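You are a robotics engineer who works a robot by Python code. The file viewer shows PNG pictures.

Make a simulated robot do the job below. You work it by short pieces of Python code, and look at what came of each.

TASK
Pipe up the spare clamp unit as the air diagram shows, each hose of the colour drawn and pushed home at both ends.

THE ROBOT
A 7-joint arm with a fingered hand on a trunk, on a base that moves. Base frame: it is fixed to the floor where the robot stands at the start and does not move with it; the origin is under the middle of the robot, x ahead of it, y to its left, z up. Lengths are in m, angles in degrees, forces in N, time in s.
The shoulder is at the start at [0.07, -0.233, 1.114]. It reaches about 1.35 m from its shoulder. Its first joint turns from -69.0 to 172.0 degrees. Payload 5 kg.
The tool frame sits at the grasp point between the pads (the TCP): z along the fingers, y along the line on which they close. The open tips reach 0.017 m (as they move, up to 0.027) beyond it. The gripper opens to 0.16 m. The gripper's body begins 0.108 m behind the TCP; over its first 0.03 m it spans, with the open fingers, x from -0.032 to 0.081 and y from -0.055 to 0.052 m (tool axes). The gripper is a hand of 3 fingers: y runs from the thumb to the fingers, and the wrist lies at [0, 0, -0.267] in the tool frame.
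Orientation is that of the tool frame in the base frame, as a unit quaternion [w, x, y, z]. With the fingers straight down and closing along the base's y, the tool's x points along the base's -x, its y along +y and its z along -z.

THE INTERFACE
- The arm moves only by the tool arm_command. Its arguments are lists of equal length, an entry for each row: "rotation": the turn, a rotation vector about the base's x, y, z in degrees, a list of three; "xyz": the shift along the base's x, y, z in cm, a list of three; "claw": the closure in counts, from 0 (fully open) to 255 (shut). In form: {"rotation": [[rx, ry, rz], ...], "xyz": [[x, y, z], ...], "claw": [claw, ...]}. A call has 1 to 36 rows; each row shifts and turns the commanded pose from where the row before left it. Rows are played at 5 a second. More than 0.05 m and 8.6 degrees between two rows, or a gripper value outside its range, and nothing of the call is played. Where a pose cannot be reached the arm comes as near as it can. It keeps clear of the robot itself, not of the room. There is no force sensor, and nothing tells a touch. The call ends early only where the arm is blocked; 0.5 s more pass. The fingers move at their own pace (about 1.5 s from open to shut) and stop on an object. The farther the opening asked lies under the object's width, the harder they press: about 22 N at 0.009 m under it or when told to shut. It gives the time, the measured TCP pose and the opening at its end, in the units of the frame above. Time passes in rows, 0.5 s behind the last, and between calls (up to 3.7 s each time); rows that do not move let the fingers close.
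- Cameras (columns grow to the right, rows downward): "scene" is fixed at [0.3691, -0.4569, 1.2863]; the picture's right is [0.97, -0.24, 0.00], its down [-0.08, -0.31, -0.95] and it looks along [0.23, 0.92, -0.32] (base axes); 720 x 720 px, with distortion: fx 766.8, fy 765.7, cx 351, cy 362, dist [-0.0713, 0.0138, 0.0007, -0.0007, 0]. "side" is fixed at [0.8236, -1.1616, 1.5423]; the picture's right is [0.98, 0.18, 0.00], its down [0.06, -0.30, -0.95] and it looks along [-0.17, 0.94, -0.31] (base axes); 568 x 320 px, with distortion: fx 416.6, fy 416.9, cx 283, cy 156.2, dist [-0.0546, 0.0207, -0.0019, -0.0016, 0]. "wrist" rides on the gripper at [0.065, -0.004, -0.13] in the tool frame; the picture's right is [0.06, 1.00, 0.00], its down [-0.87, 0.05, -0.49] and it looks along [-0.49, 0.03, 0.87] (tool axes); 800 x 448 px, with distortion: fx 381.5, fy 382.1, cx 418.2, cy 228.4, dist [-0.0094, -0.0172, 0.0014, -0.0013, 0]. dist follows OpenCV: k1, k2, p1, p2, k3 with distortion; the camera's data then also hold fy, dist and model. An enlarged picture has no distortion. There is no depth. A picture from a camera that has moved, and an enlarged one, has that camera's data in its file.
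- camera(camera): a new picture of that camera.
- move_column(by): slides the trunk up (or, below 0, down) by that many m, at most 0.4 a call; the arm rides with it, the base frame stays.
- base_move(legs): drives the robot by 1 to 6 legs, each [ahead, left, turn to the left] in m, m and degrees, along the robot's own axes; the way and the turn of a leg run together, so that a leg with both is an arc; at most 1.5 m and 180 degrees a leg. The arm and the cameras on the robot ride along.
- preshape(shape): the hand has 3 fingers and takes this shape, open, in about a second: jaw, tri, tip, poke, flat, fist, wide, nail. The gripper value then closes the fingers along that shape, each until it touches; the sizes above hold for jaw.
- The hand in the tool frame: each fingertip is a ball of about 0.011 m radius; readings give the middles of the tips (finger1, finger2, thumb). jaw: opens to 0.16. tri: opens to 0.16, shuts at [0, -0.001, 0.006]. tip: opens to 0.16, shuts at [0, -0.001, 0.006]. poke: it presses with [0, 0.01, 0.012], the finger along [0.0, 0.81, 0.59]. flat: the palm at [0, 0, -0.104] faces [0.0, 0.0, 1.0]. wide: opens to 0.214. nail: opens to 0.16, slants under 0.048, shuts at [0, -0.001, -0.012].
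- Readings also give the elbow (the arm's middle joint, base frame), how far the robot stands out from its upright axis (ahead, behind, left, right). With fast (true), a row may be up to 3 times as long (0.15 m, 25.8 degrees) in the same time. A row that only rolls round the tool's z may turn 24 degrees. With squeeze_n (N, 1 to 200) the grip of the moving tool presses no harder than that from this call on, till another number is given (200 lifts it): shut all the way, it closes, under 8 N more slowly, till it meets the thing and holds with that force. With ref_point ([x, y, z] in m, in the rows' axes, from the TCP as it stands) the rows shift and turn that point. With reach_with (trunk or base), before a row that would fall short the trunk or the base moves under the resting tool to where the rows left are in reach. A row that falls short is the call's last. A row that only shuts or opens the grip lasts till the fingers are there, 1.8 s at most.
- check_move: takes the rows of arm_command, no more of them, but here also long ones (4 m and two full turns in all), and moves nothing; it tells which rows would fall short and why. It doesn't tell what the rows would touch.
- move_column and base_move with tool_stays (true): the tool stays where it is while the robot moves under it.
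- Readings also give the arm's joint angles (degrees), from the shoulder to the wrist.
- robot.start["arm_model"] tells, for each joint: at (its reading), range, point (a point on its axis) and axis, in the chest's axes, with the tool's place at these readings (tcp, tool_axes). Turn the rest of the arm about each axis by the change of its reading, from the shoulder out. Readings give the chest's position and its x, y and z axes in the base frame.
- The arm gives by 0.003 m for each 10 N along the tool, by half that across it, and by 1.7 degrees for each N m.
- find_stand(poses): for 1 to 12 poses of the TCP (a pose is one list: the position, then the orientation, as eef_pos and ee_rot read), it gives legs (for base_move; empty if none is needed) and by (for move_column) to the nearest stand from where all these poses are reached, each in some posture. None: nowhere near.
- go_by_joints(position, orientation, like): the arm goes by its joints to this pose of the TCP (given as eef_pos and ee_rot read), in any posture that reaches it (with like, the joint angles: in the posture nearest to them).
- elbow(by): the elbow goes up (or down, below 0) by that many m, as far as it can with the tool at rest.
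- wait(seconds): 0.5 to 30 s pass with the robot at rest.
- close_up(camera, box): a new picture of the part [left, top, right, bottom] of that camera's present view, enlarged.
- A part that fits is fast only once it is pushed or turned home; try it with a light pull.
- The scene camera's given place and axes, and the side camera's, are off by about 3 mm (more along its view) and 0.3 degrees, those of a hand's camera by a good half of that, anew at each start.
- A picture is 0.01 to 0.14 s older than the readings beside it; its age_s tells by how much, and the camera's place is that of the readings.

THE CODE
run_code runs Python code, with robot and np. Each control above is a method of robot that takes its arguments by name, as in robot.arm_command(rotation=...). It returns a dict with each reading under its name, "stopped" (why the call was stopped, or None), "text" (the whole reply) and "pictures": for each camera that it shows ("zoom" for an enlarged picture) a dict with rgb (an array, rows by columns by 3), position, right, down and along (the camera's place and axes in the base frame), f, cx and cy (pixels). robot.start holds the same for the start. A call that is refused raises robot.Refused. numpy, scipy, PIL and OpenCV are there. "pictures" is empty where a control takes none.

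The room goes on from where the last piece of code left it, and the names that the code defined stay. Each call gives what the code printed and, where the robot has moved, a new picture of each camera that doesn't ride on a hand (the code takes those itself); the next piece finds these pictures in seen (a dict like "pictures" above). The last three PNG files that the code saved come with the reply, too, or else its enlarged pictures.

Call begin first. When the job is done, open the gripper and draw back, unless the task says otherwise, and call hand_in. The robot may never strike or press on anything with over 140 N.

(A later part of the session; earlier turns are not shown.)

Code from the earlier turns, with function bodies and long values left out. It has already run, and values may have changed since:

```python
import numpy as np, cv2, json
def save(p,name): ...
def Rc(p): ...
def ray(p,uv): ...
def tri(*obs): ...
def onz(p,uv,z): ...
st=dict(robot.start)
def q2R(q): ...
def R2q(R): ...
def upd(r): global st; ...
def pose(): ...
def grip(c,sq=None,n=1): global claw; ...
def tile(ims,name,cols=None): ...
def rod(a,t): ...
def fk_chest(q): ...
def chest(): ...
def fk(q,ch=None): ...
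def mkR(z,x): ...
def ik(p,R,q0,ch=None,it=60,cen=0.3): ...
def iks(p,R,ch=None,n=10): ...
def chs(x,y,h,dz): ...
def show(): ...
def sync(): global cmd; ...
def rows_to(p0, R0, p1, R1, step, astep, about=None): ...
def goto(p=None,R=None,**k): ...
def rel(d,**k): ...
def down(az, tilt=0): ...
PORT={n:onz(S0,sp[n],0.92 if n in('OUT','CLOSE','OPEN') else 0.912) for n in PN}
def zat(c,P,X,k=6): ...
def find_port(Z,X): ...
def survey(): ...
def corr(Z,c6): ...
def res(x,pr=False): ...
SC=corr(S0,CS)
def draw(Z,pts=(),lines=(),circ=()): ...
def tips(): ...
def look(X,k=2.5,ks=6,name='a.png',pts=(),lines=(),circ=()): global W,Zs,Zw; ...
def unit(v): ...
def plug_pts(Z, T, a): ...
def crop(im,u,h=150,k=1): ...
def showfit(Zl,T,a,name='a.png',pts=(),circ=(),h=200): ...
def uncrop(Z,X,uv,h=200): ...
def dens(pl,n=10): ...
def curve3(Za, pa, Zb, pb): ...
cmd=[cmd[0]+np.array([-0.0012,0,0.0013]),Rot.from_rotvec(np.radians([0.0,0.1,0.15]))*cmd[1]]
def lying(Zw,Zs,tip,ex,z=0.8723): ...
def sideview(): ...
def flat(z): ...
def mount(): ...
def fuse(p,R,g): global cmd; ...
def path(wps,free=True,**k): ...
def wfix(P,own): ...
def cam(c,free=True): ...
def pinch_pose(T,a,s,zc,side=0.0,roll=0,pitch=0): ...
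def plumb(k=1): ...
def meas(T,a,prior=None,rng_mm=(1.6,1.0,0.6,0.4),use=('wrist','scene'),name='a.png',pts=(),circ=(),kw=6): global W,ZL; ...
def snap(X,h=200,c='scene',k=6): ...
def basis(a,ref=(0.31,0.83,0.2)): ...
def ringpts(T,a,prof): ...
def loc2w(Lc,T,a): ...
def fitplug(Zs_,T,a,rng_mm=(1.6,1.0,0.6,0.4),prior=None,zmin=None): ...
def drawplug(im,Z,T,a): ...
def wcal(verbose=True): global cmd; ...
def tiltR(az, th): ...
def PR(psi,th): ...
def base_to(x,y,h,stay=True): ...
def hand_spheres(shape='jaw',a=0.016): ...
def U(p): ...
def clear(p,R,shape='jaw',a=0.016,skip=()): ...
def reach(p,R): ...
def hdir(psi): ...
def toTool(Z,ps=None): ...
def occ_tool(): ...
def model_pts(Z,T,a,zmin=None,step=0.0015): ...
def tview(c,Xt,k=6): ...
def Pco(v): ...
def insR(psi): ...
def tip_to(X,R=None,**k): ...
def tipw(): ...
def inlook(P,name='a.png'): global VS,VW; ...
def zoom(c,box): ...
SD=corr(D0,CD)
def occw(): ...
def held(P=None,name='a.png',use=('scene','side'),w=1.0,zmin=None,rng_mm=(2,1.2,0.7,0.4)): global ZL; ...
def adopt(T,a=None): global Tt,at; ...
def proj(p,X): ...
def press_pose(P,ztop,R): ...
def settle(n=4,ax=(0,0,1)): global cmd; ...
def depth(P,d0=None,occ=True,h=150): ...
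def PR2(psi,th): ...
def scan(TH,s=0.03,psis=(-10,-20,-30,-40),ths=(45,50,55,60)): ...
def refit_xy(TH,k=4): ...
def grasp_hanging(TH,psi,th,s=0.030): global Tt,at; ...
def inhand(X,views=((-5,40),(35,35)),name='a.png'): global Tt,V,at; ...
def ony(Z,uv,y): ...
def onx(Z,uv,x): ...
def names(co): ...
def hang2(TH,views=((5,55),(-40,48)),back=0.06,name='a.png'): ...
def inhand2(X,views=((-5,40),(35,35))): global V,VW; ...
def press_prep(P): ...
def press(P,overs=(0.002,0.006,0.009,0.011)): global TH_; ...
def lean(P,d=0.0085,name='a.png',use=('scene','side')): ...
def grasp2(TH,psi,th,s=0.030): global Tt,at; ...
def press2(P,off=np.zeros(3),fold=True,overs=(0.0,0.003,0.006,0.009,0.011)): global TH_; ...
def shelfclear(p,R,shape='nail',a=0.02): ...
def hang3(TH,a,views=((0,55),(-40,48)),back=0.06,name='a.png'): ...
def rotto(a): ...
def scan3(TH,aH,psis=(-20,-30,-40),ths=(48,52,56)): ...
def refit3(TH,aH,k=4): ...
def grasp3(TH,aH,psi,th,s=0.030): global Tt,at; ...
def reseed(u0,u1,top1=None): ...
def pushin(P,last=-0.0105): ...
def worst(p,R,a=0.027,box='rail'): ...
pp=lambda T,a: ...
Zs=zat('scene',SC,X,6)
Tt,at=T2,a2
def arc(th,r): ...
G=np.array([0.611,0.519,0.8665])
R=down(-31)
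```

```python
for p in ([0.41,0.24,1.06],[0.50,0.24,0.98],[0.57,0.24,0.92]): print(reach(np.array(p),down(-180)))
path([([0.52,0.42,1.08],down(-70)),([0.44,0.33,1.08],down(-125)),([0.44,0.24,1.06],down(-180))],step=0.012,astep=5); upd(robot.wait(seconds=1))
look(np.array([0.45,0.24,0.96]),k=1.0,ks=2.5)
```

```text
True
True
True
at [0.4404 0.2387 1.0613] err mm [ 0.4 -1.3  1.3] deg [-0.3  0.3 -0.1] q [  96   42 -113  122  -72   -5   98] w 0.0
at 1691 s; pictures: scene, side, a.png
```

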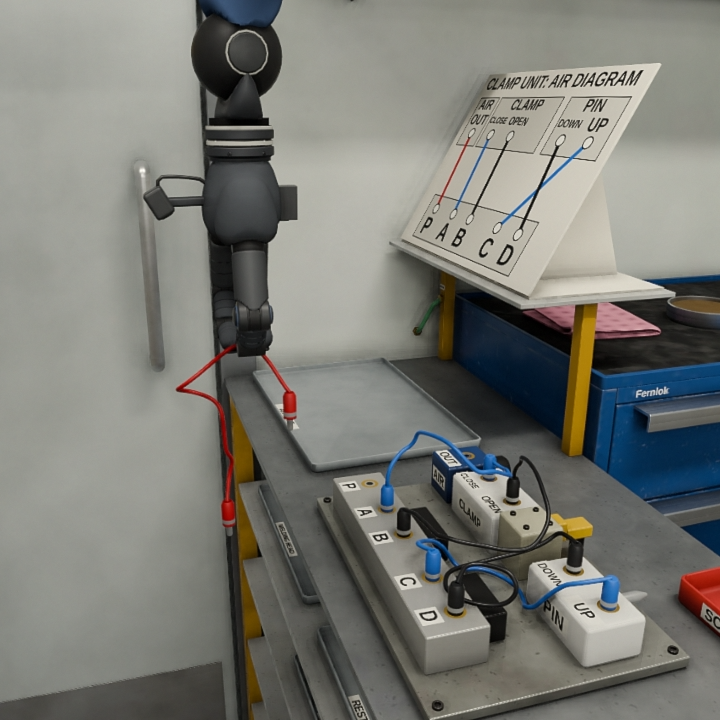

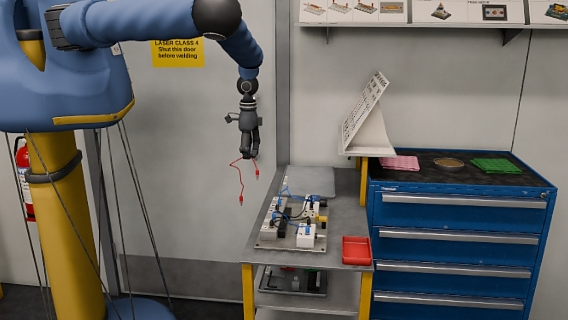

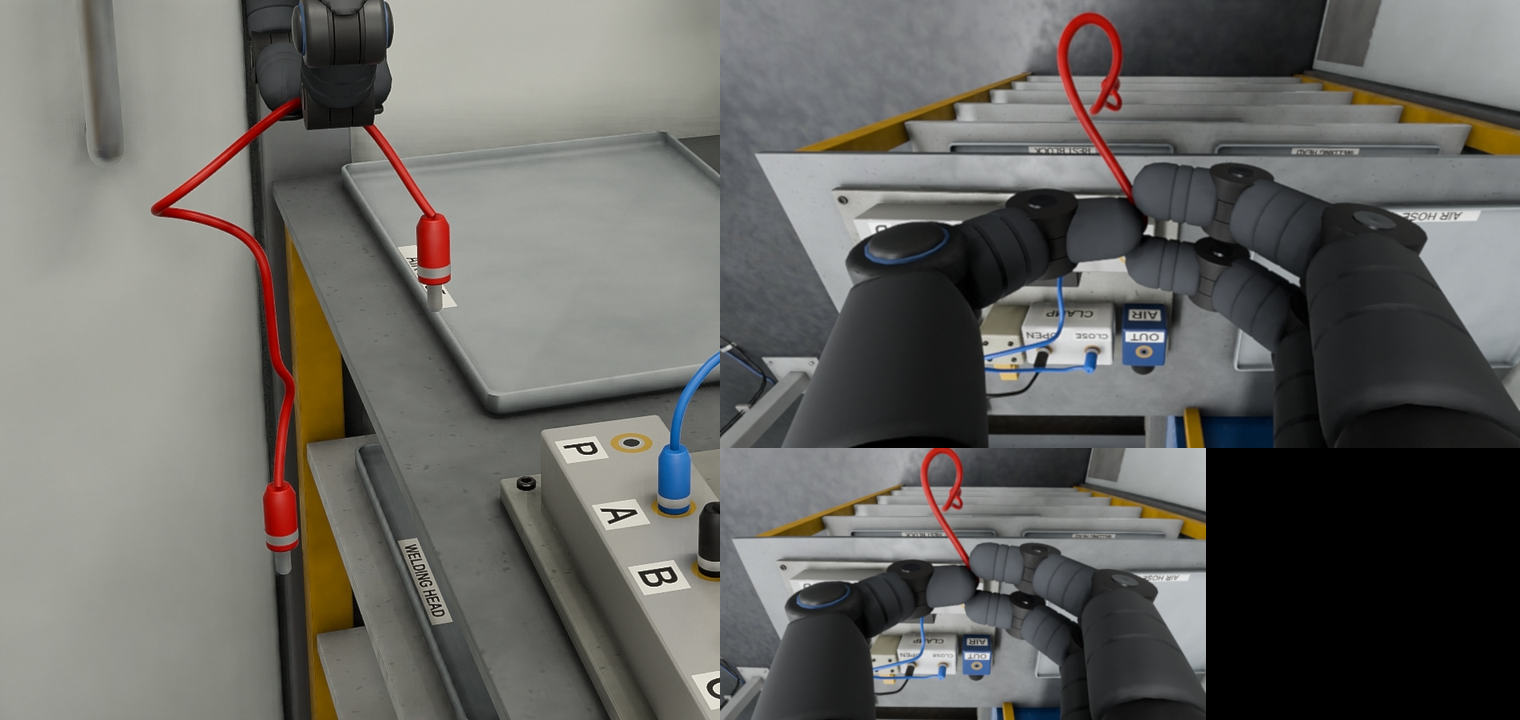

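```python
Zd=zat('side',SD,np.array([0.46,0.24,0.97]),5)
save(np.vstack([Zs['rgb'][:,:568],cv2.resize(Zd['rgb'],(568,320))]),'a.png'); print(Zd['rgb'].shape)
for az in (-200,-215,-225): print(az,reach(np.array([0.645,0.28,0.985]),down(az)),shelfclear(np.array([0.65,0.283,0.985]),down(az),a=0.01),shelfclear(np.array([0.65,0.283,1.03]),down(az),a=0.01))
print(robot.start['arm_model']['joints'][-1] if 'joints' in robot.start['arm_model'] else robot.start['arm_model'])
```

```text
(319, 568, 3)
-200 True (60.0, 383.6) (57.1, 383.6)
-215 True (51.5, 387.6) (45.2, 387.6)
-225 True (46.4, 392.6) (39.1, 392.6)
{'at': [131.54, -18.17, -82.29, 88.31, -83.69, 39.15, 111.49], 'range': [[-66.0, 170.0], [-23.0, 147.0], [-147.0, 147.0], [2.0, 144.0], [-84.0, 84.0], [-115.0, 115.0], [-172.0, 172.0]], 'point': [[0.0662, -0.1457, 0.0007], [0.0662, -0.2337, 0.0007], [0.1857, -0.1812, 0.1072], [0.4524, -0.0232, 0.352], [0.3526, 0.3906, 0.3392], [0.4084, 0.4125, 0.2665], [0.4087, 0.4125, 0.2115]], 'axis': [[0.0, -1.0, -0.0004], [0.6657, 0.0003, -0.7462], [0.709, 0.3116, 0.6326], [-0.6285, -0.1278, 0.7673], [0.7181, 0.2837, 0.6355], [-0.3662, 0.9305, -0.0016], [0.0055, 0.0004, -1.0]], 'slides': [False, False, False, False, False, False, False], 'tcp': [0.4099, 0.4126, -0.0002], 'tool_axes': [[-1.0, 0.0001, -0.0055], [0.0001, 1.0, 0.0004], [0.0055, 0.0004, -1.0]]}
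at 1691 s; pictures: scene, side, a.png
```

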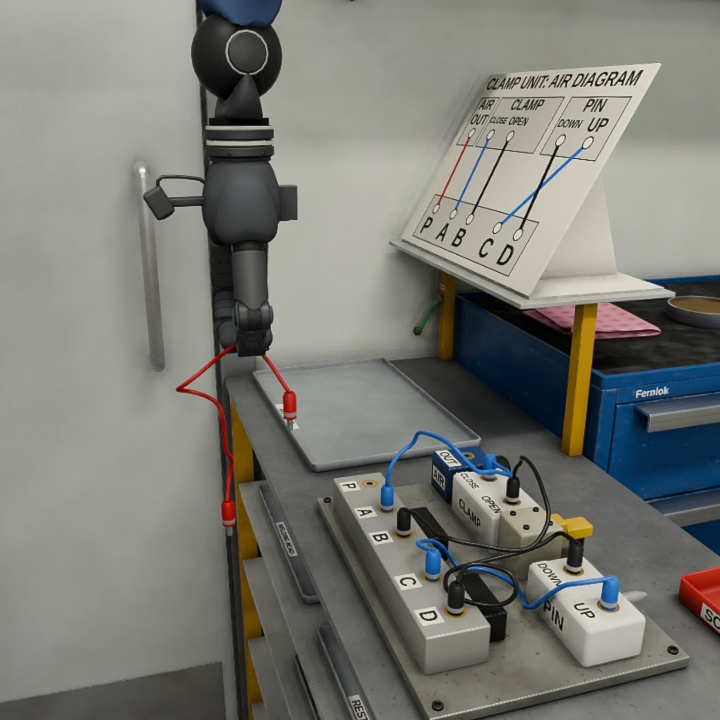

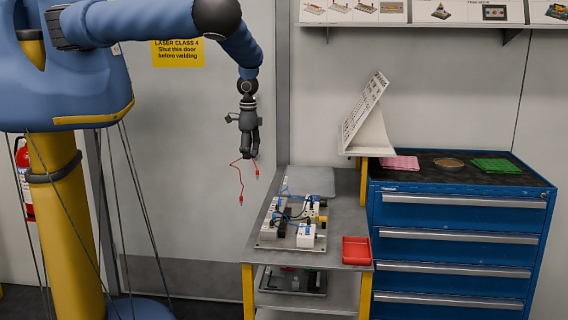

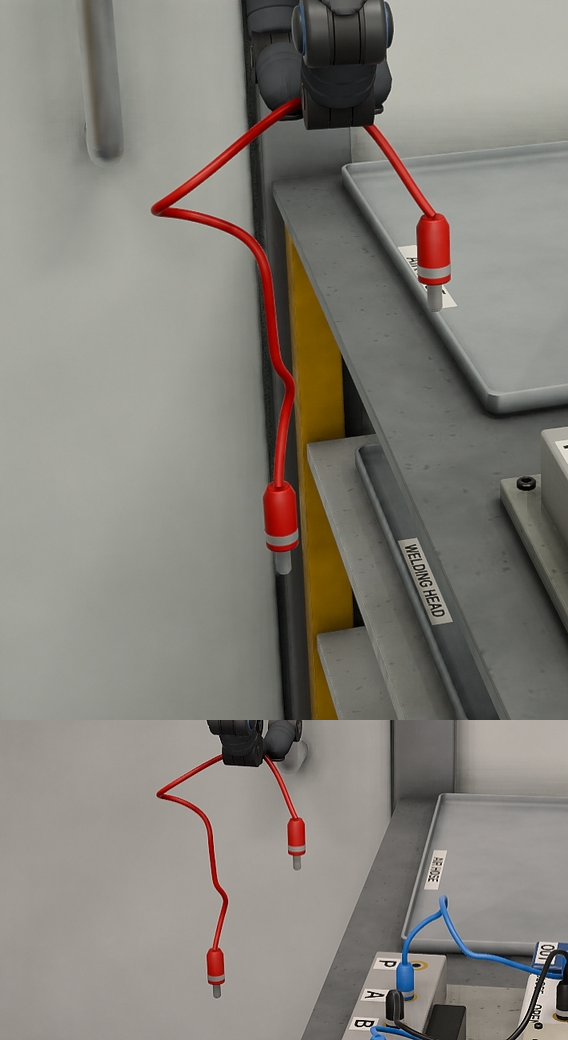

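```python
Tn,e1=tri((Zs,(435,309)),(Zd,(297,869-720))); Tf,e2=tri((Zs,(283,572)),(Zd,(216,996-720)))
print(Tn,e1,Tf,e2,Tn-cmd[0],Tf-cmd[0])
adopt(Tn,np.array([0,0,1.])); Tfar=cmd[1].inv().apply(Tf-cmd[0])
P=np.array(PORT['OUT']); R=down(-215)
print('TCP at port',P-R.apply(Tt),'far',P-R.apply(Tt)+R.apply(Tfar))
path([([0.45,0.26,1.125],None),([0.55,0.28,1.125],down(-200)),(P-R.apply(Tt)+[0,0,0.11],R)],step=0.012,astep=4); upd(robot.wait(seconds=1))
look(P+[0,0,0.05],k=1.0,ks=3)
```

```text
[0.4761 0.2154 0.9881] [0.0003 0.0003] [0.4118 0.2131 0.8821] [0.0001 0.0001] [ 0.0362 -0.0239 -0.0722] [-0.0281 -0.0263 -0.1783]
TCP at port [0.6612 0.297  0.9905] far [0.6238 0.2916 0.8121]
at [0.662  0.2957 1.1013] err mm [ 0.8 -1.3  0.8] deg [ 0.1 -0.3 -0.2] q [ 100   33 -113   91  -72    7  112] w 0.0
at 1698 s; pictures: scene, side, a.png
```

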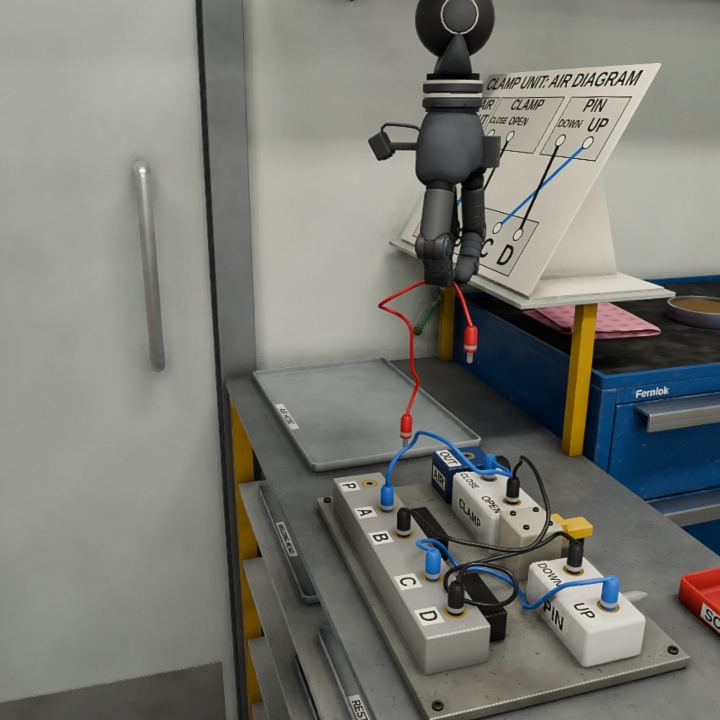

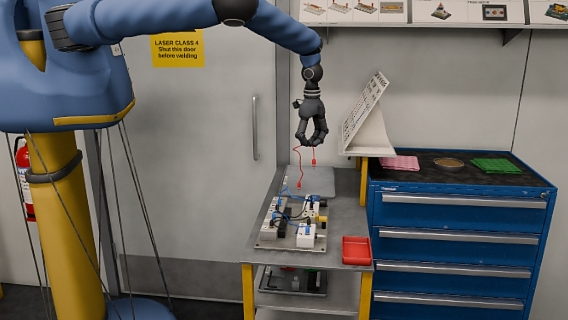

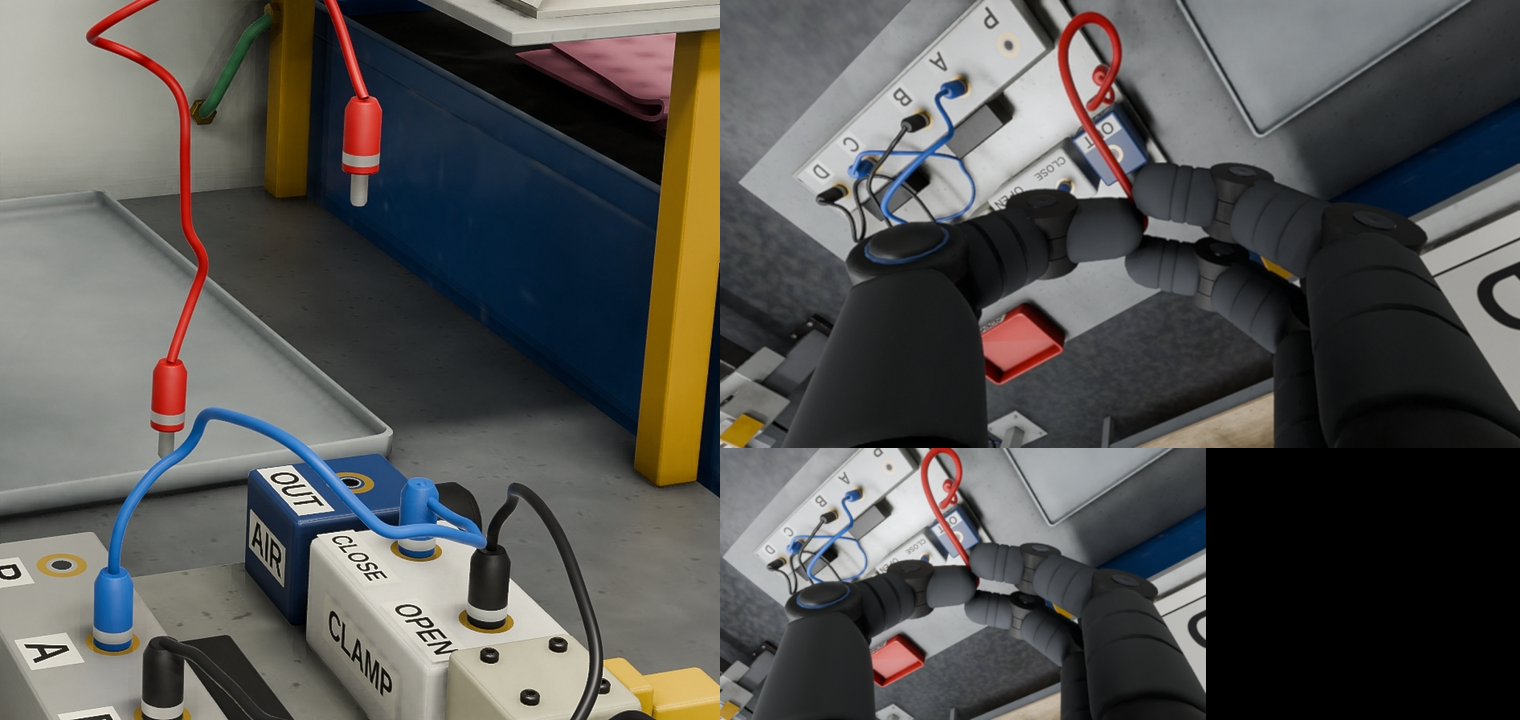

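```python
p0=P-R.apply(Tt)
print(shelfclear(p0,R,a=0.01),shelfclear(p0+[0,0,0.04],R,a=0.01))
path([(p0+[-0.003,0.008,0.055],None),(p0+[-0.012,0.016,0.045],None),(p0+[-0.022,0.028,0.022],None),(p0+[0,0,0.012],None)],step=0.005); upd(robot.wait(seconds=1)); settle(2)
Zs=zat('scene',SC,P+[-0.02,0,0.015],5); Zd=zat('side',SD,P+[0,0,0.015],6)
out=np.zeros((720,1860,3),np.uint8); out[:,:720]=draw(Zs,[P,tipw()]); out[:640,720:720+1136]=cv2.resize(draw(Zd,[P,tipw()]),(1136,640),interpolation=cv2.INTER_CUBIC); save(out,'a.png')
```

```text
(38.7, 373.6) (33.3, 373.6)
at [0.6625 0.2982 1.0028] err mm [1.3 1.2 0.3] deg [-0.1  0.  -0.1] q [  92   32 -114   86  -67    3  109] w 0.0
settle [-0.8 -1.3  1.2] sd [1.1 1.6 0.9]
at 1706 s; pictures: scene, side, a.png
```

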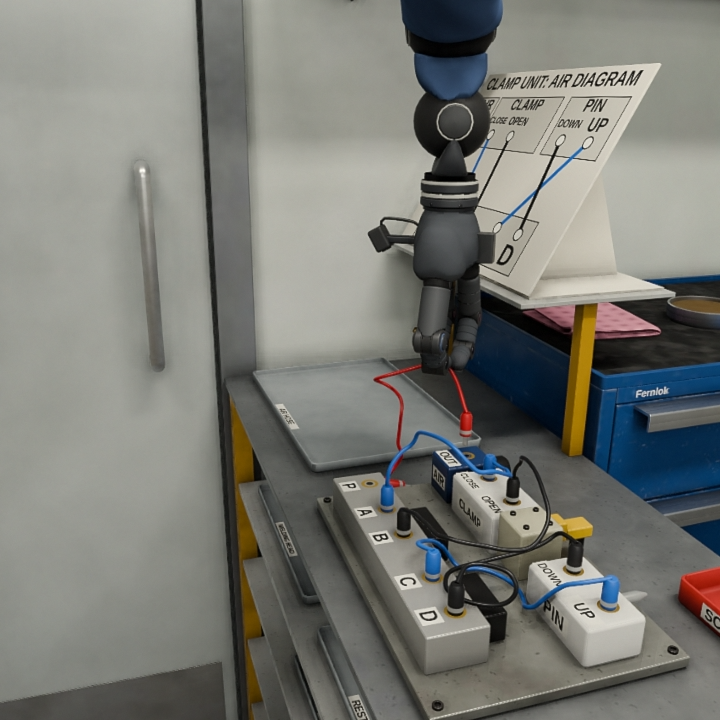

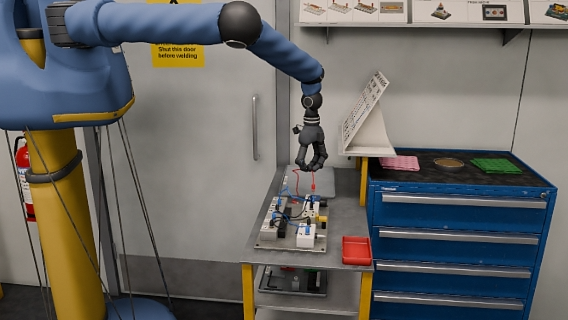

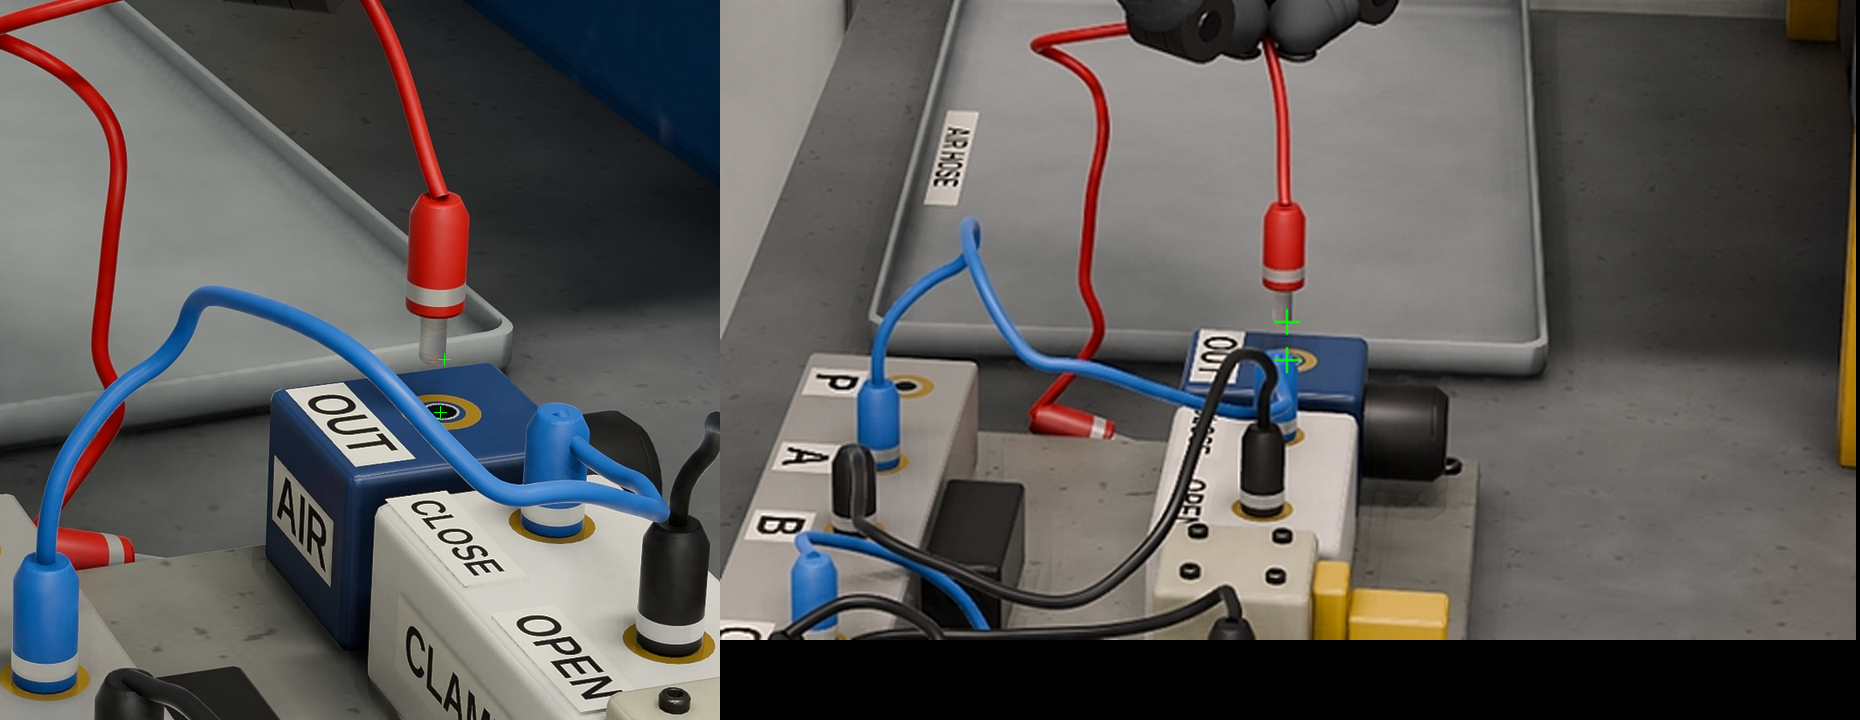

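```python
T0_,_=tri((Zs,(432,360)),(Zd,((1283-720)/2,320/2))); adopt(T0_)
T,a=held(P,name=None,w=0.5); adopt(T)
tip_to(P+[0,0,0.003],step=0.003,free=False); upd(robot.wait(seconds=1)); T,a=held(P,w=0.5)
```

```text
tip-pred [-0.2 -0.2 -0.2] tip-port [-1.8  2.1 11.6] lean deg [-0.6 -1.5]
at [0.6638 0.296  0.9934] err mm [ 1.2  2.  -1.8] deg [-0.   0.1  0. ] q [  91   32 -115   86  -66    2  109] w 0.0
tip-pred [ 0.5  0.1 -1.1] tip-port [0.5 0.1 1.9] lean deg [-0.  -0.7]
at 1708 s; pictures: scene, side, a.png
```

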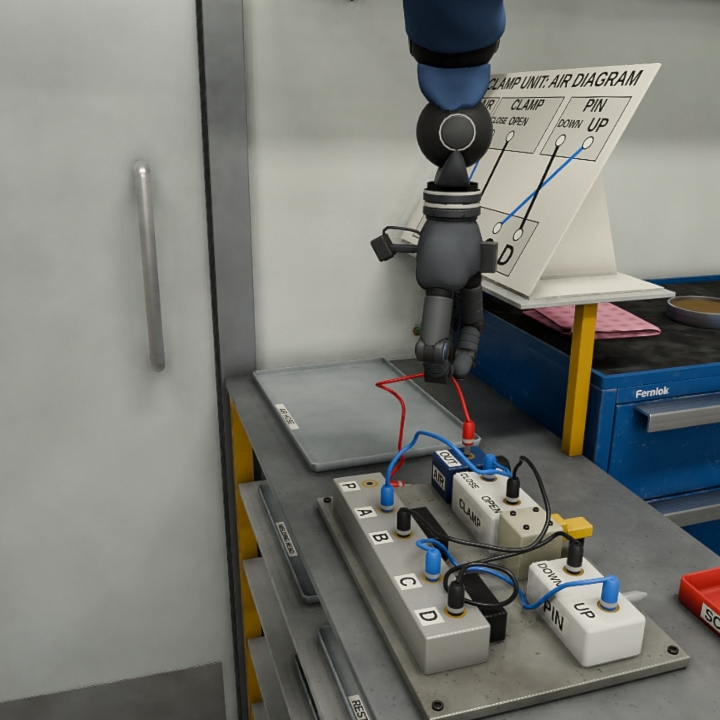

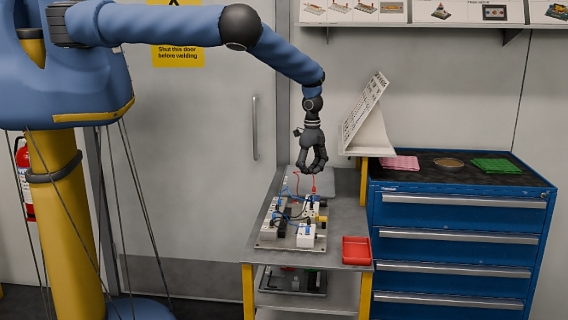

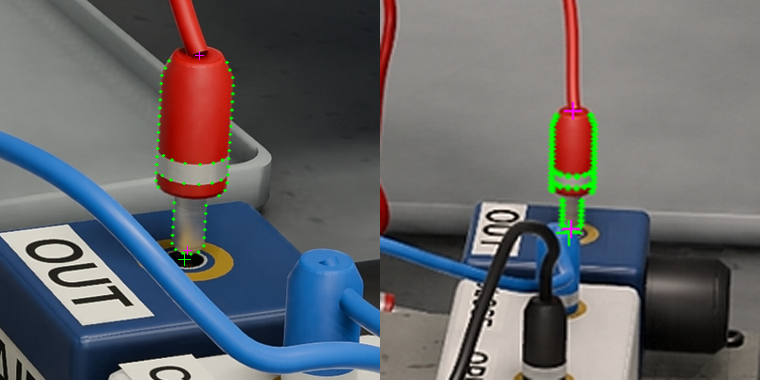

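```python
adopt(T)
tip_to(P+[0,0,0.001],step=0.0015,free=False); tip_to(P+[0,0,-0.003],step=0.001,free=False)
d,im1=depth(P); T,a,ims=lean(P,d=d,name=None); tile([im1]+ims,'a.png')
```

```text
at [0.6633 0.2959 0.9929] err mm [ 1.2  2.  -1.4] deg [-0.   0.1  0. ] q [  91   32 -115   86  -66    2  109] w 0.0
at [0.6643 0.2952 0.9911] err mm [2.2 1.3 0.8] deg [-0.   0.1  0. ] q [  91   32 -115   85  -66    2  109] w 0.0
depth 2.3 (score 14.1)
lean [-0.   0.5] depth 2.6 top off [-0.   0.5]
at 1711 s; pictures: scene, side, a.png
```

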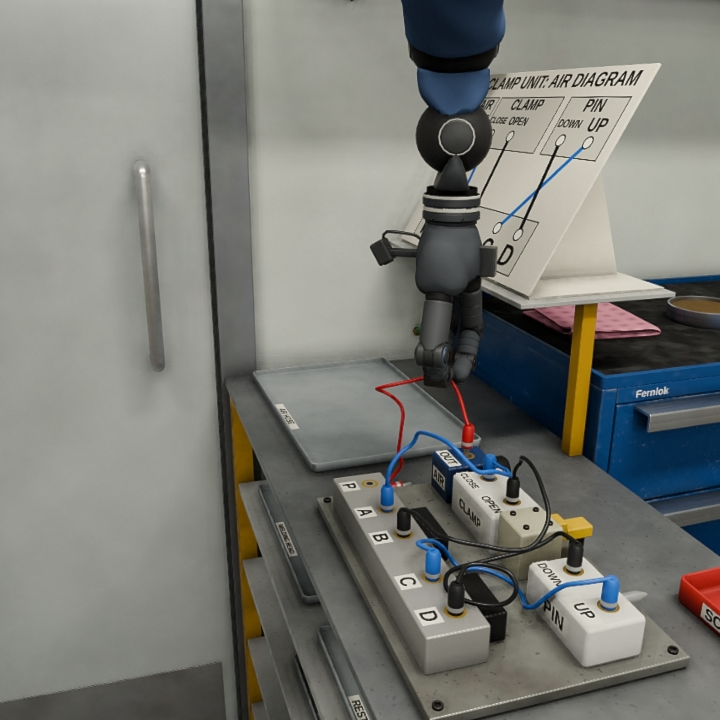

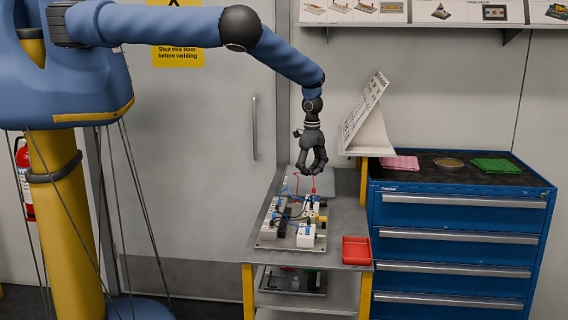

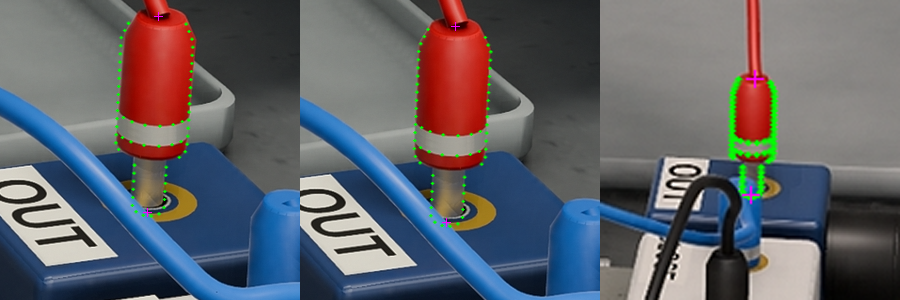

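```python
ims=[]
for dz in (-0.006,-0.009):
    tip_to(P+[0,0,dz],step=0.001,free=False); d,im1=depth(P); T,a,i_=lean(P,d=d,name=None); ims+=[im1,i_[1]]
tile(ims,'a.png')
```

```text
at [0.6626 0.2941 0.9871] err mm [ 0.5  0.2 -0.2] deg [-0.   0.1  0. ] q [  91   32 -115   85  -66    2  109] w 0.0
depth 3.5 (score 13.3)
lean [ -1.2 -12.4] depth 0.3 top off [-0.6 -7.9]
at [0.6639 0.295  0.9838] err mm [ 1.8  1.1 -0.5] deg [-0.   0.1  0. ] q [  90   32 -115   85  -66    2  109] w 0.0
depth 4.0 (score 11.1)
lean [  1.8 -11.1] depth 2.1 top off [ 1.3 -6.9]
at 1718 s; pictures: scene, side, a.png
```

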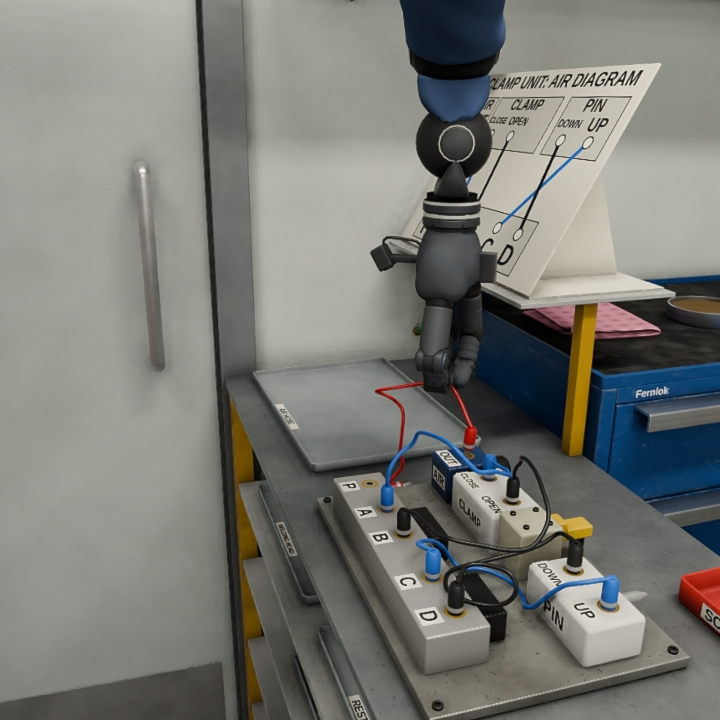

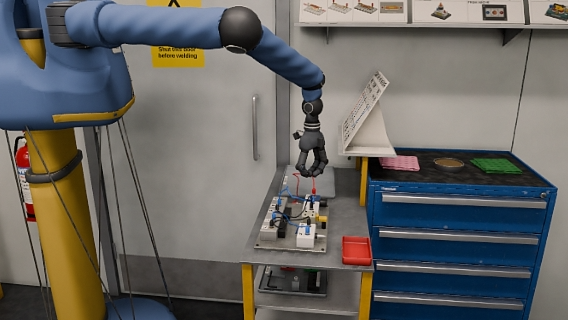

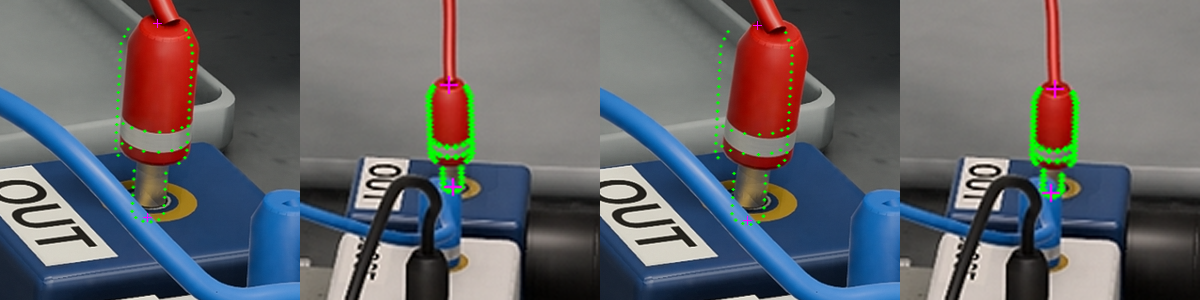

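```python
def closeport(P,k=6,h=70,m=4):
    Z=zat('scene',SC,P+[0,0,0.006],k); return cv2.resize(crop(Z['rgb'],proj(Z,P+[0,0,0.006]),h),None,fx=m,fy=m,interpolation=cv2.INTER_CUBIC)
ims=[closeport(P)]
tip_to(P+[0,0.001,-0.003],step=0.002,free=False); ims.append(closeport(P)); lean(P,d=0.002,name=None)
tip_to(P+[0,0,0.002],step=0.002,free=False); upd(robot.wait(seconds=1)); ims.append(closeport(P)); T,a=held(P,w=0.5,name=None)
tile(ims,'a.png')
```

```text
at [0.6635 0.2957 0.989 ] err mm [ 1.4  0.8 -1.3] deg [-0.   0.1  0. ] q [  91   32 -114   86  -66    2  109] w 0.0
lean [-0.3 -0.7] depth 2.2 top off [-0.2 -0.4]
at [0.6628 0.2939 0.9943] err mm [ 0.7 -0.  -1. ] deg [-0.   0.1  0. ] q [  91   32 -114   86  -66    2  109] w 0.0
tip-pred [-0.1 -1.   0.4] tip-port [-0.1 -1.   2.4] lean deg [ 0.1 -0.4]
at 1721 s; pictures: scene, side, a.png
```

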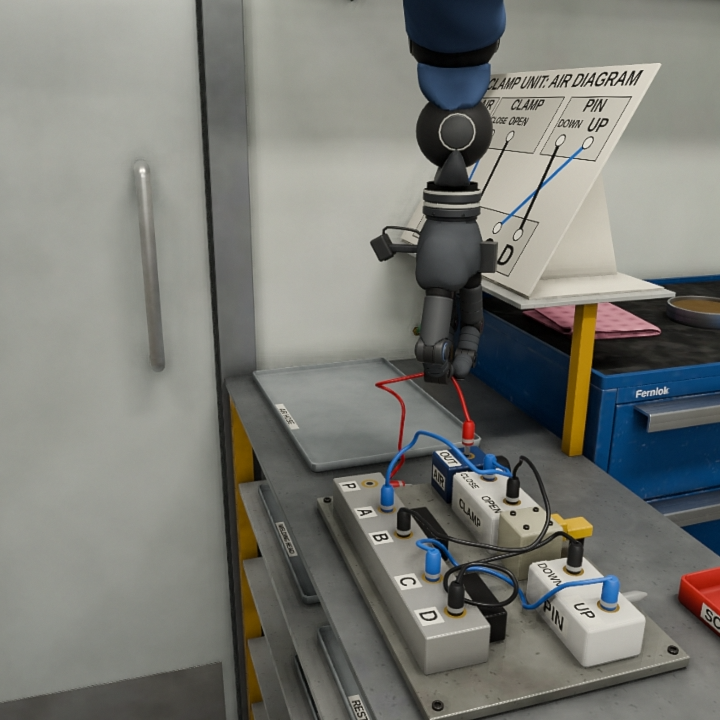

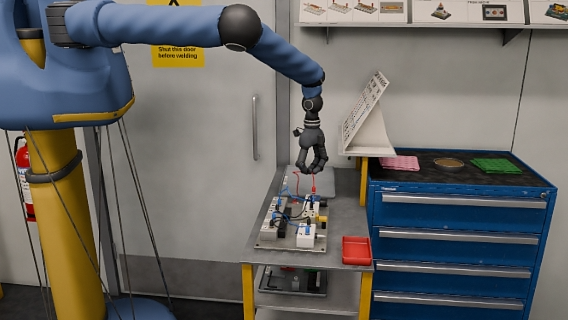

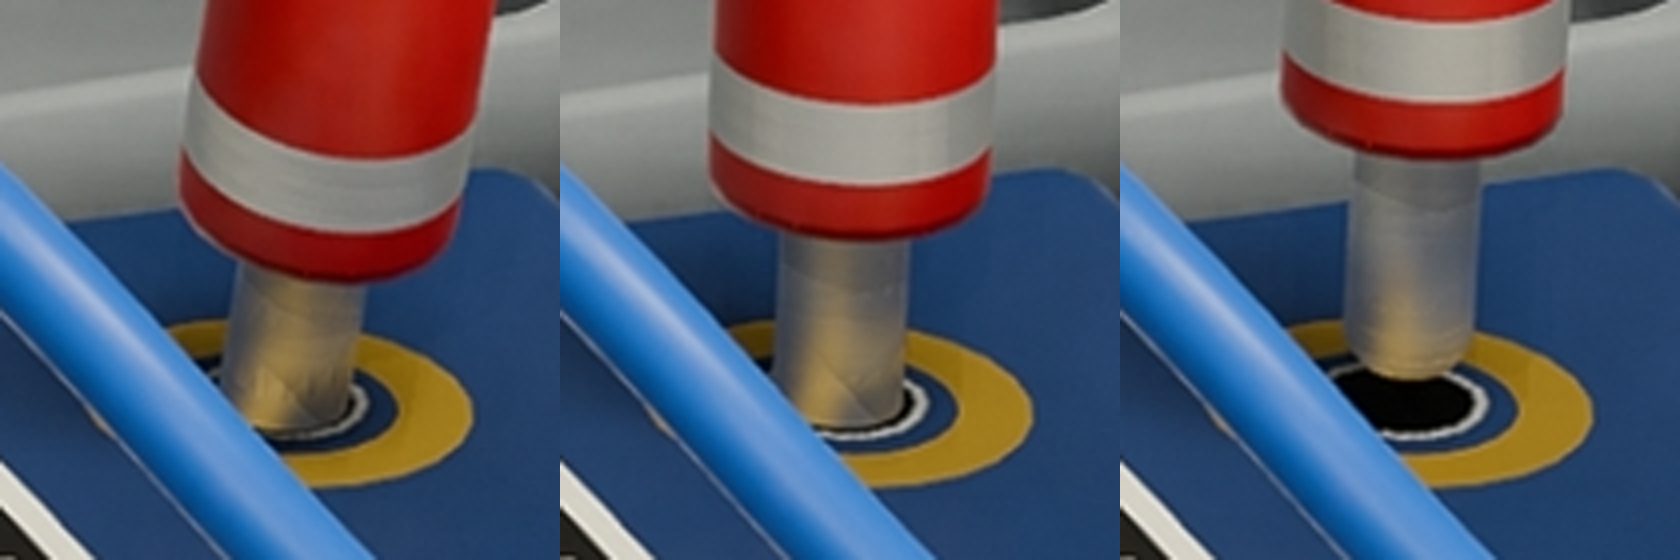

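```python
p=cmd[0].copy()
path([(p+[0,0,0.03],None),([0.645,0.30,1.08],None),([0.62,0.30,1.12],None)],step=0.008)
goto([0.59,0.27,1.125],down(-110),step=0.01,astep=6); goto([0.574,0.212,1.125],down(0),step=0.01,astep=6); upd(robot.wait(seconds=1))
goto([0.574,0.212,1.07],step=0.008); upd(robot.wait(seconds=1))
def two(X,ks=3.5,kd=5,pts=(),name='a.png'):
    global Zs,Zd
    Zs=zat('scene',SC,X,ks); Zd=zat('side',SD,X,kd)
    out=np.zeros((720,1860,3),np.uint8); out[:,:720]=draw(Zs,pts); out[:640,720:720+1136]=cv2.resize(draw(Zd,pts),(1136,640),interpolation=cv2.INTER_CUBIC); save(out,name)
two(np.array([0.57,0.23,0.97]),pts=[cmd[0]+cmd[1].apply(Tfar)])
```

```text
at [0.6214 0.3013 1.1205] err mm [1.4 1.3 0.5] deg [ 0.  -0.1  0. ] q [ 102   34 -114   97  -72    7  117] w 0.0
at [0.591  0.2713 1.1266] err mm [1.  1.3 1.6] deg [-0.2  0.   0.2] q [ 110   34 -126  104  -63   10   16] w 0.0
at [0.5737 0.2112 1.1259] err mm [-0.3 -0.8  0.9] deg [ 0.2 -0.3  0.1] q [ 110   41 -125  109  -65    7  -96] w 0.0
at [0.5738 0.2122 1.0702] err mm [-0.2  0.2  0.2] deg [ 0.  0. -0.] q [ 106   41 -126  108  -63    4  -96] w 0.0
at 1737 s; pictures: scene, side, a.png
```

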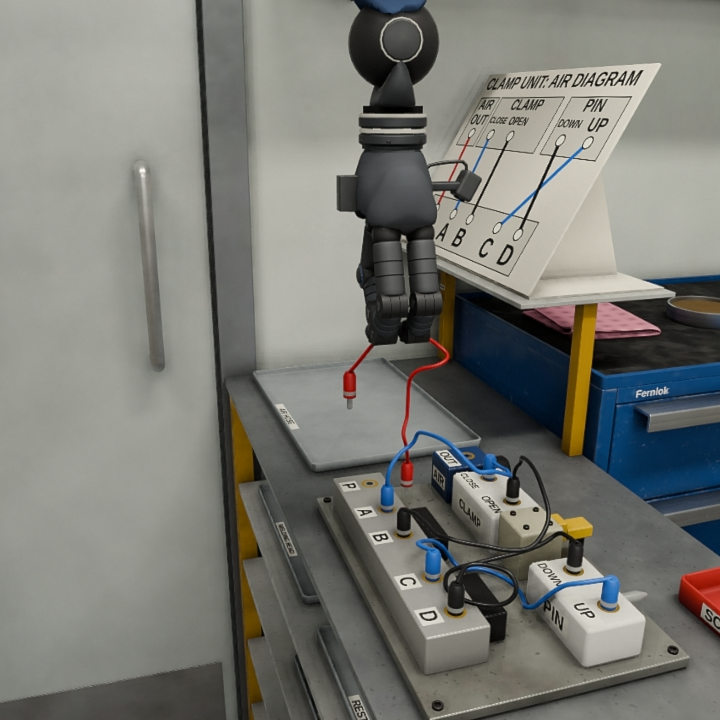

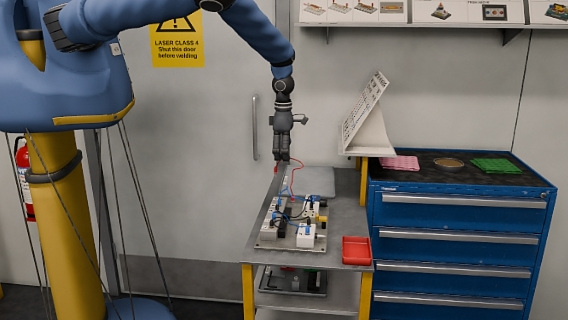

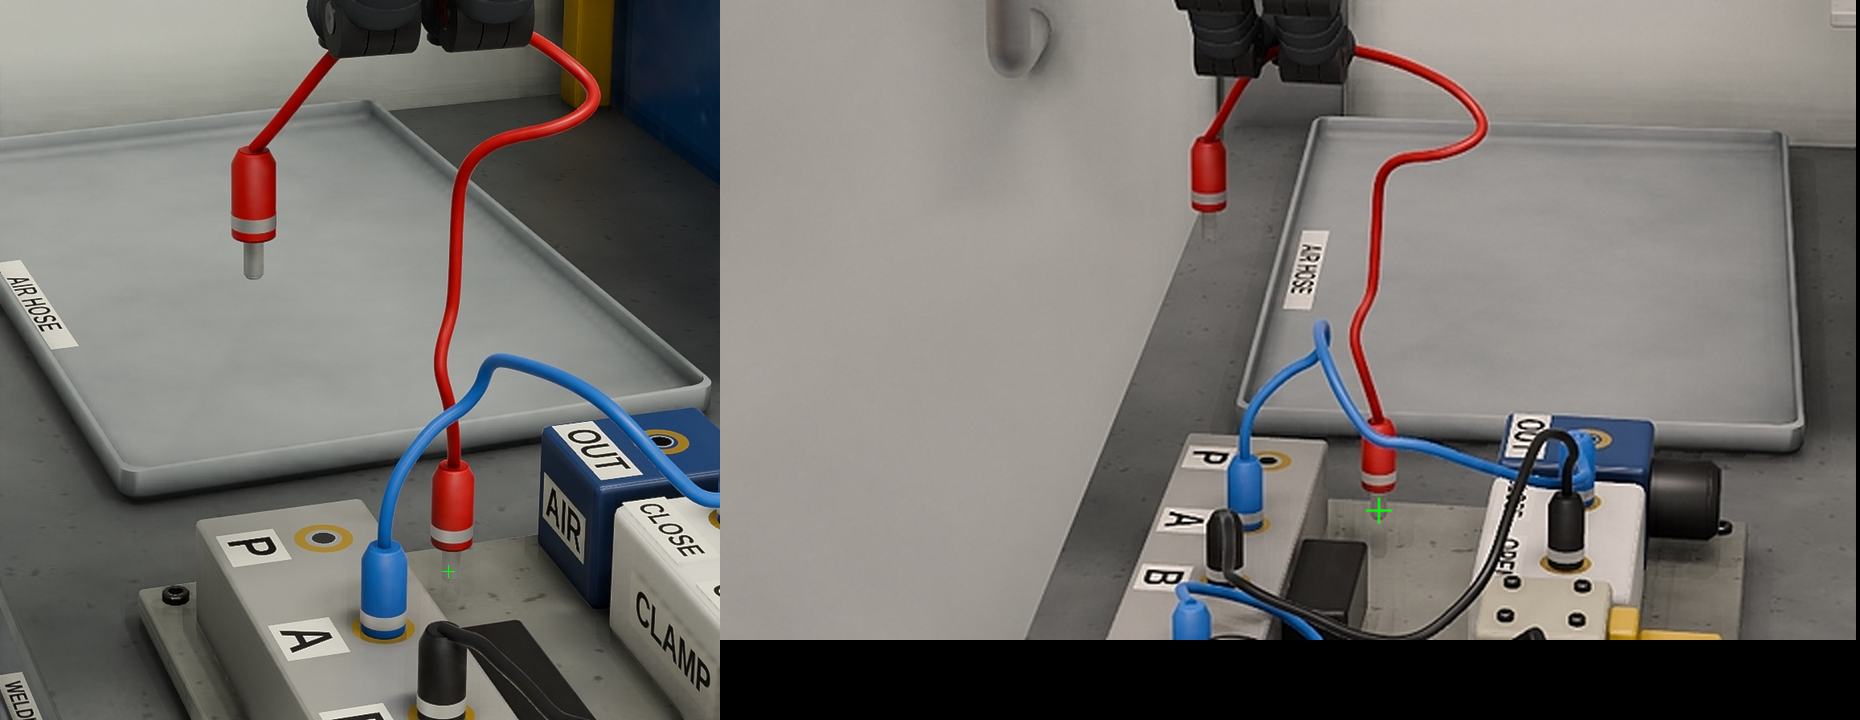

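```python
path([([0.574,0.196,1.066],None),([0.572,0.196,1.05],None),([0.555,0.198,1.03],None),([0.53,0.202,1.0],None),([0.505,0.208,0.965],None)],step=0.006)
two(np.array([0.55,0.23,0.92]),name='b.png')
path([([0.48,0.21,0.935],None),([0.465,0.21,0.915],None)],step=0.005)
two(np.array([0.53,0.23,0.89]))
```

```text
at [0.5044 0.2088 0.9644] err mm [-0.6  0.8 -0.6] deg [ 0.   0.  -0.1] q [  95   42 -124  111  -60   -8  -94] w 0.0
at [0.4637 0.2095 0.9154] err mm [-1.3 -0.5  0.4] deg [0. 0. 0.] q [  90   40 -125  112  -57  -13  -92] w 0.0
at 1746 s; pictures: scene, side, b.png, a.png
```

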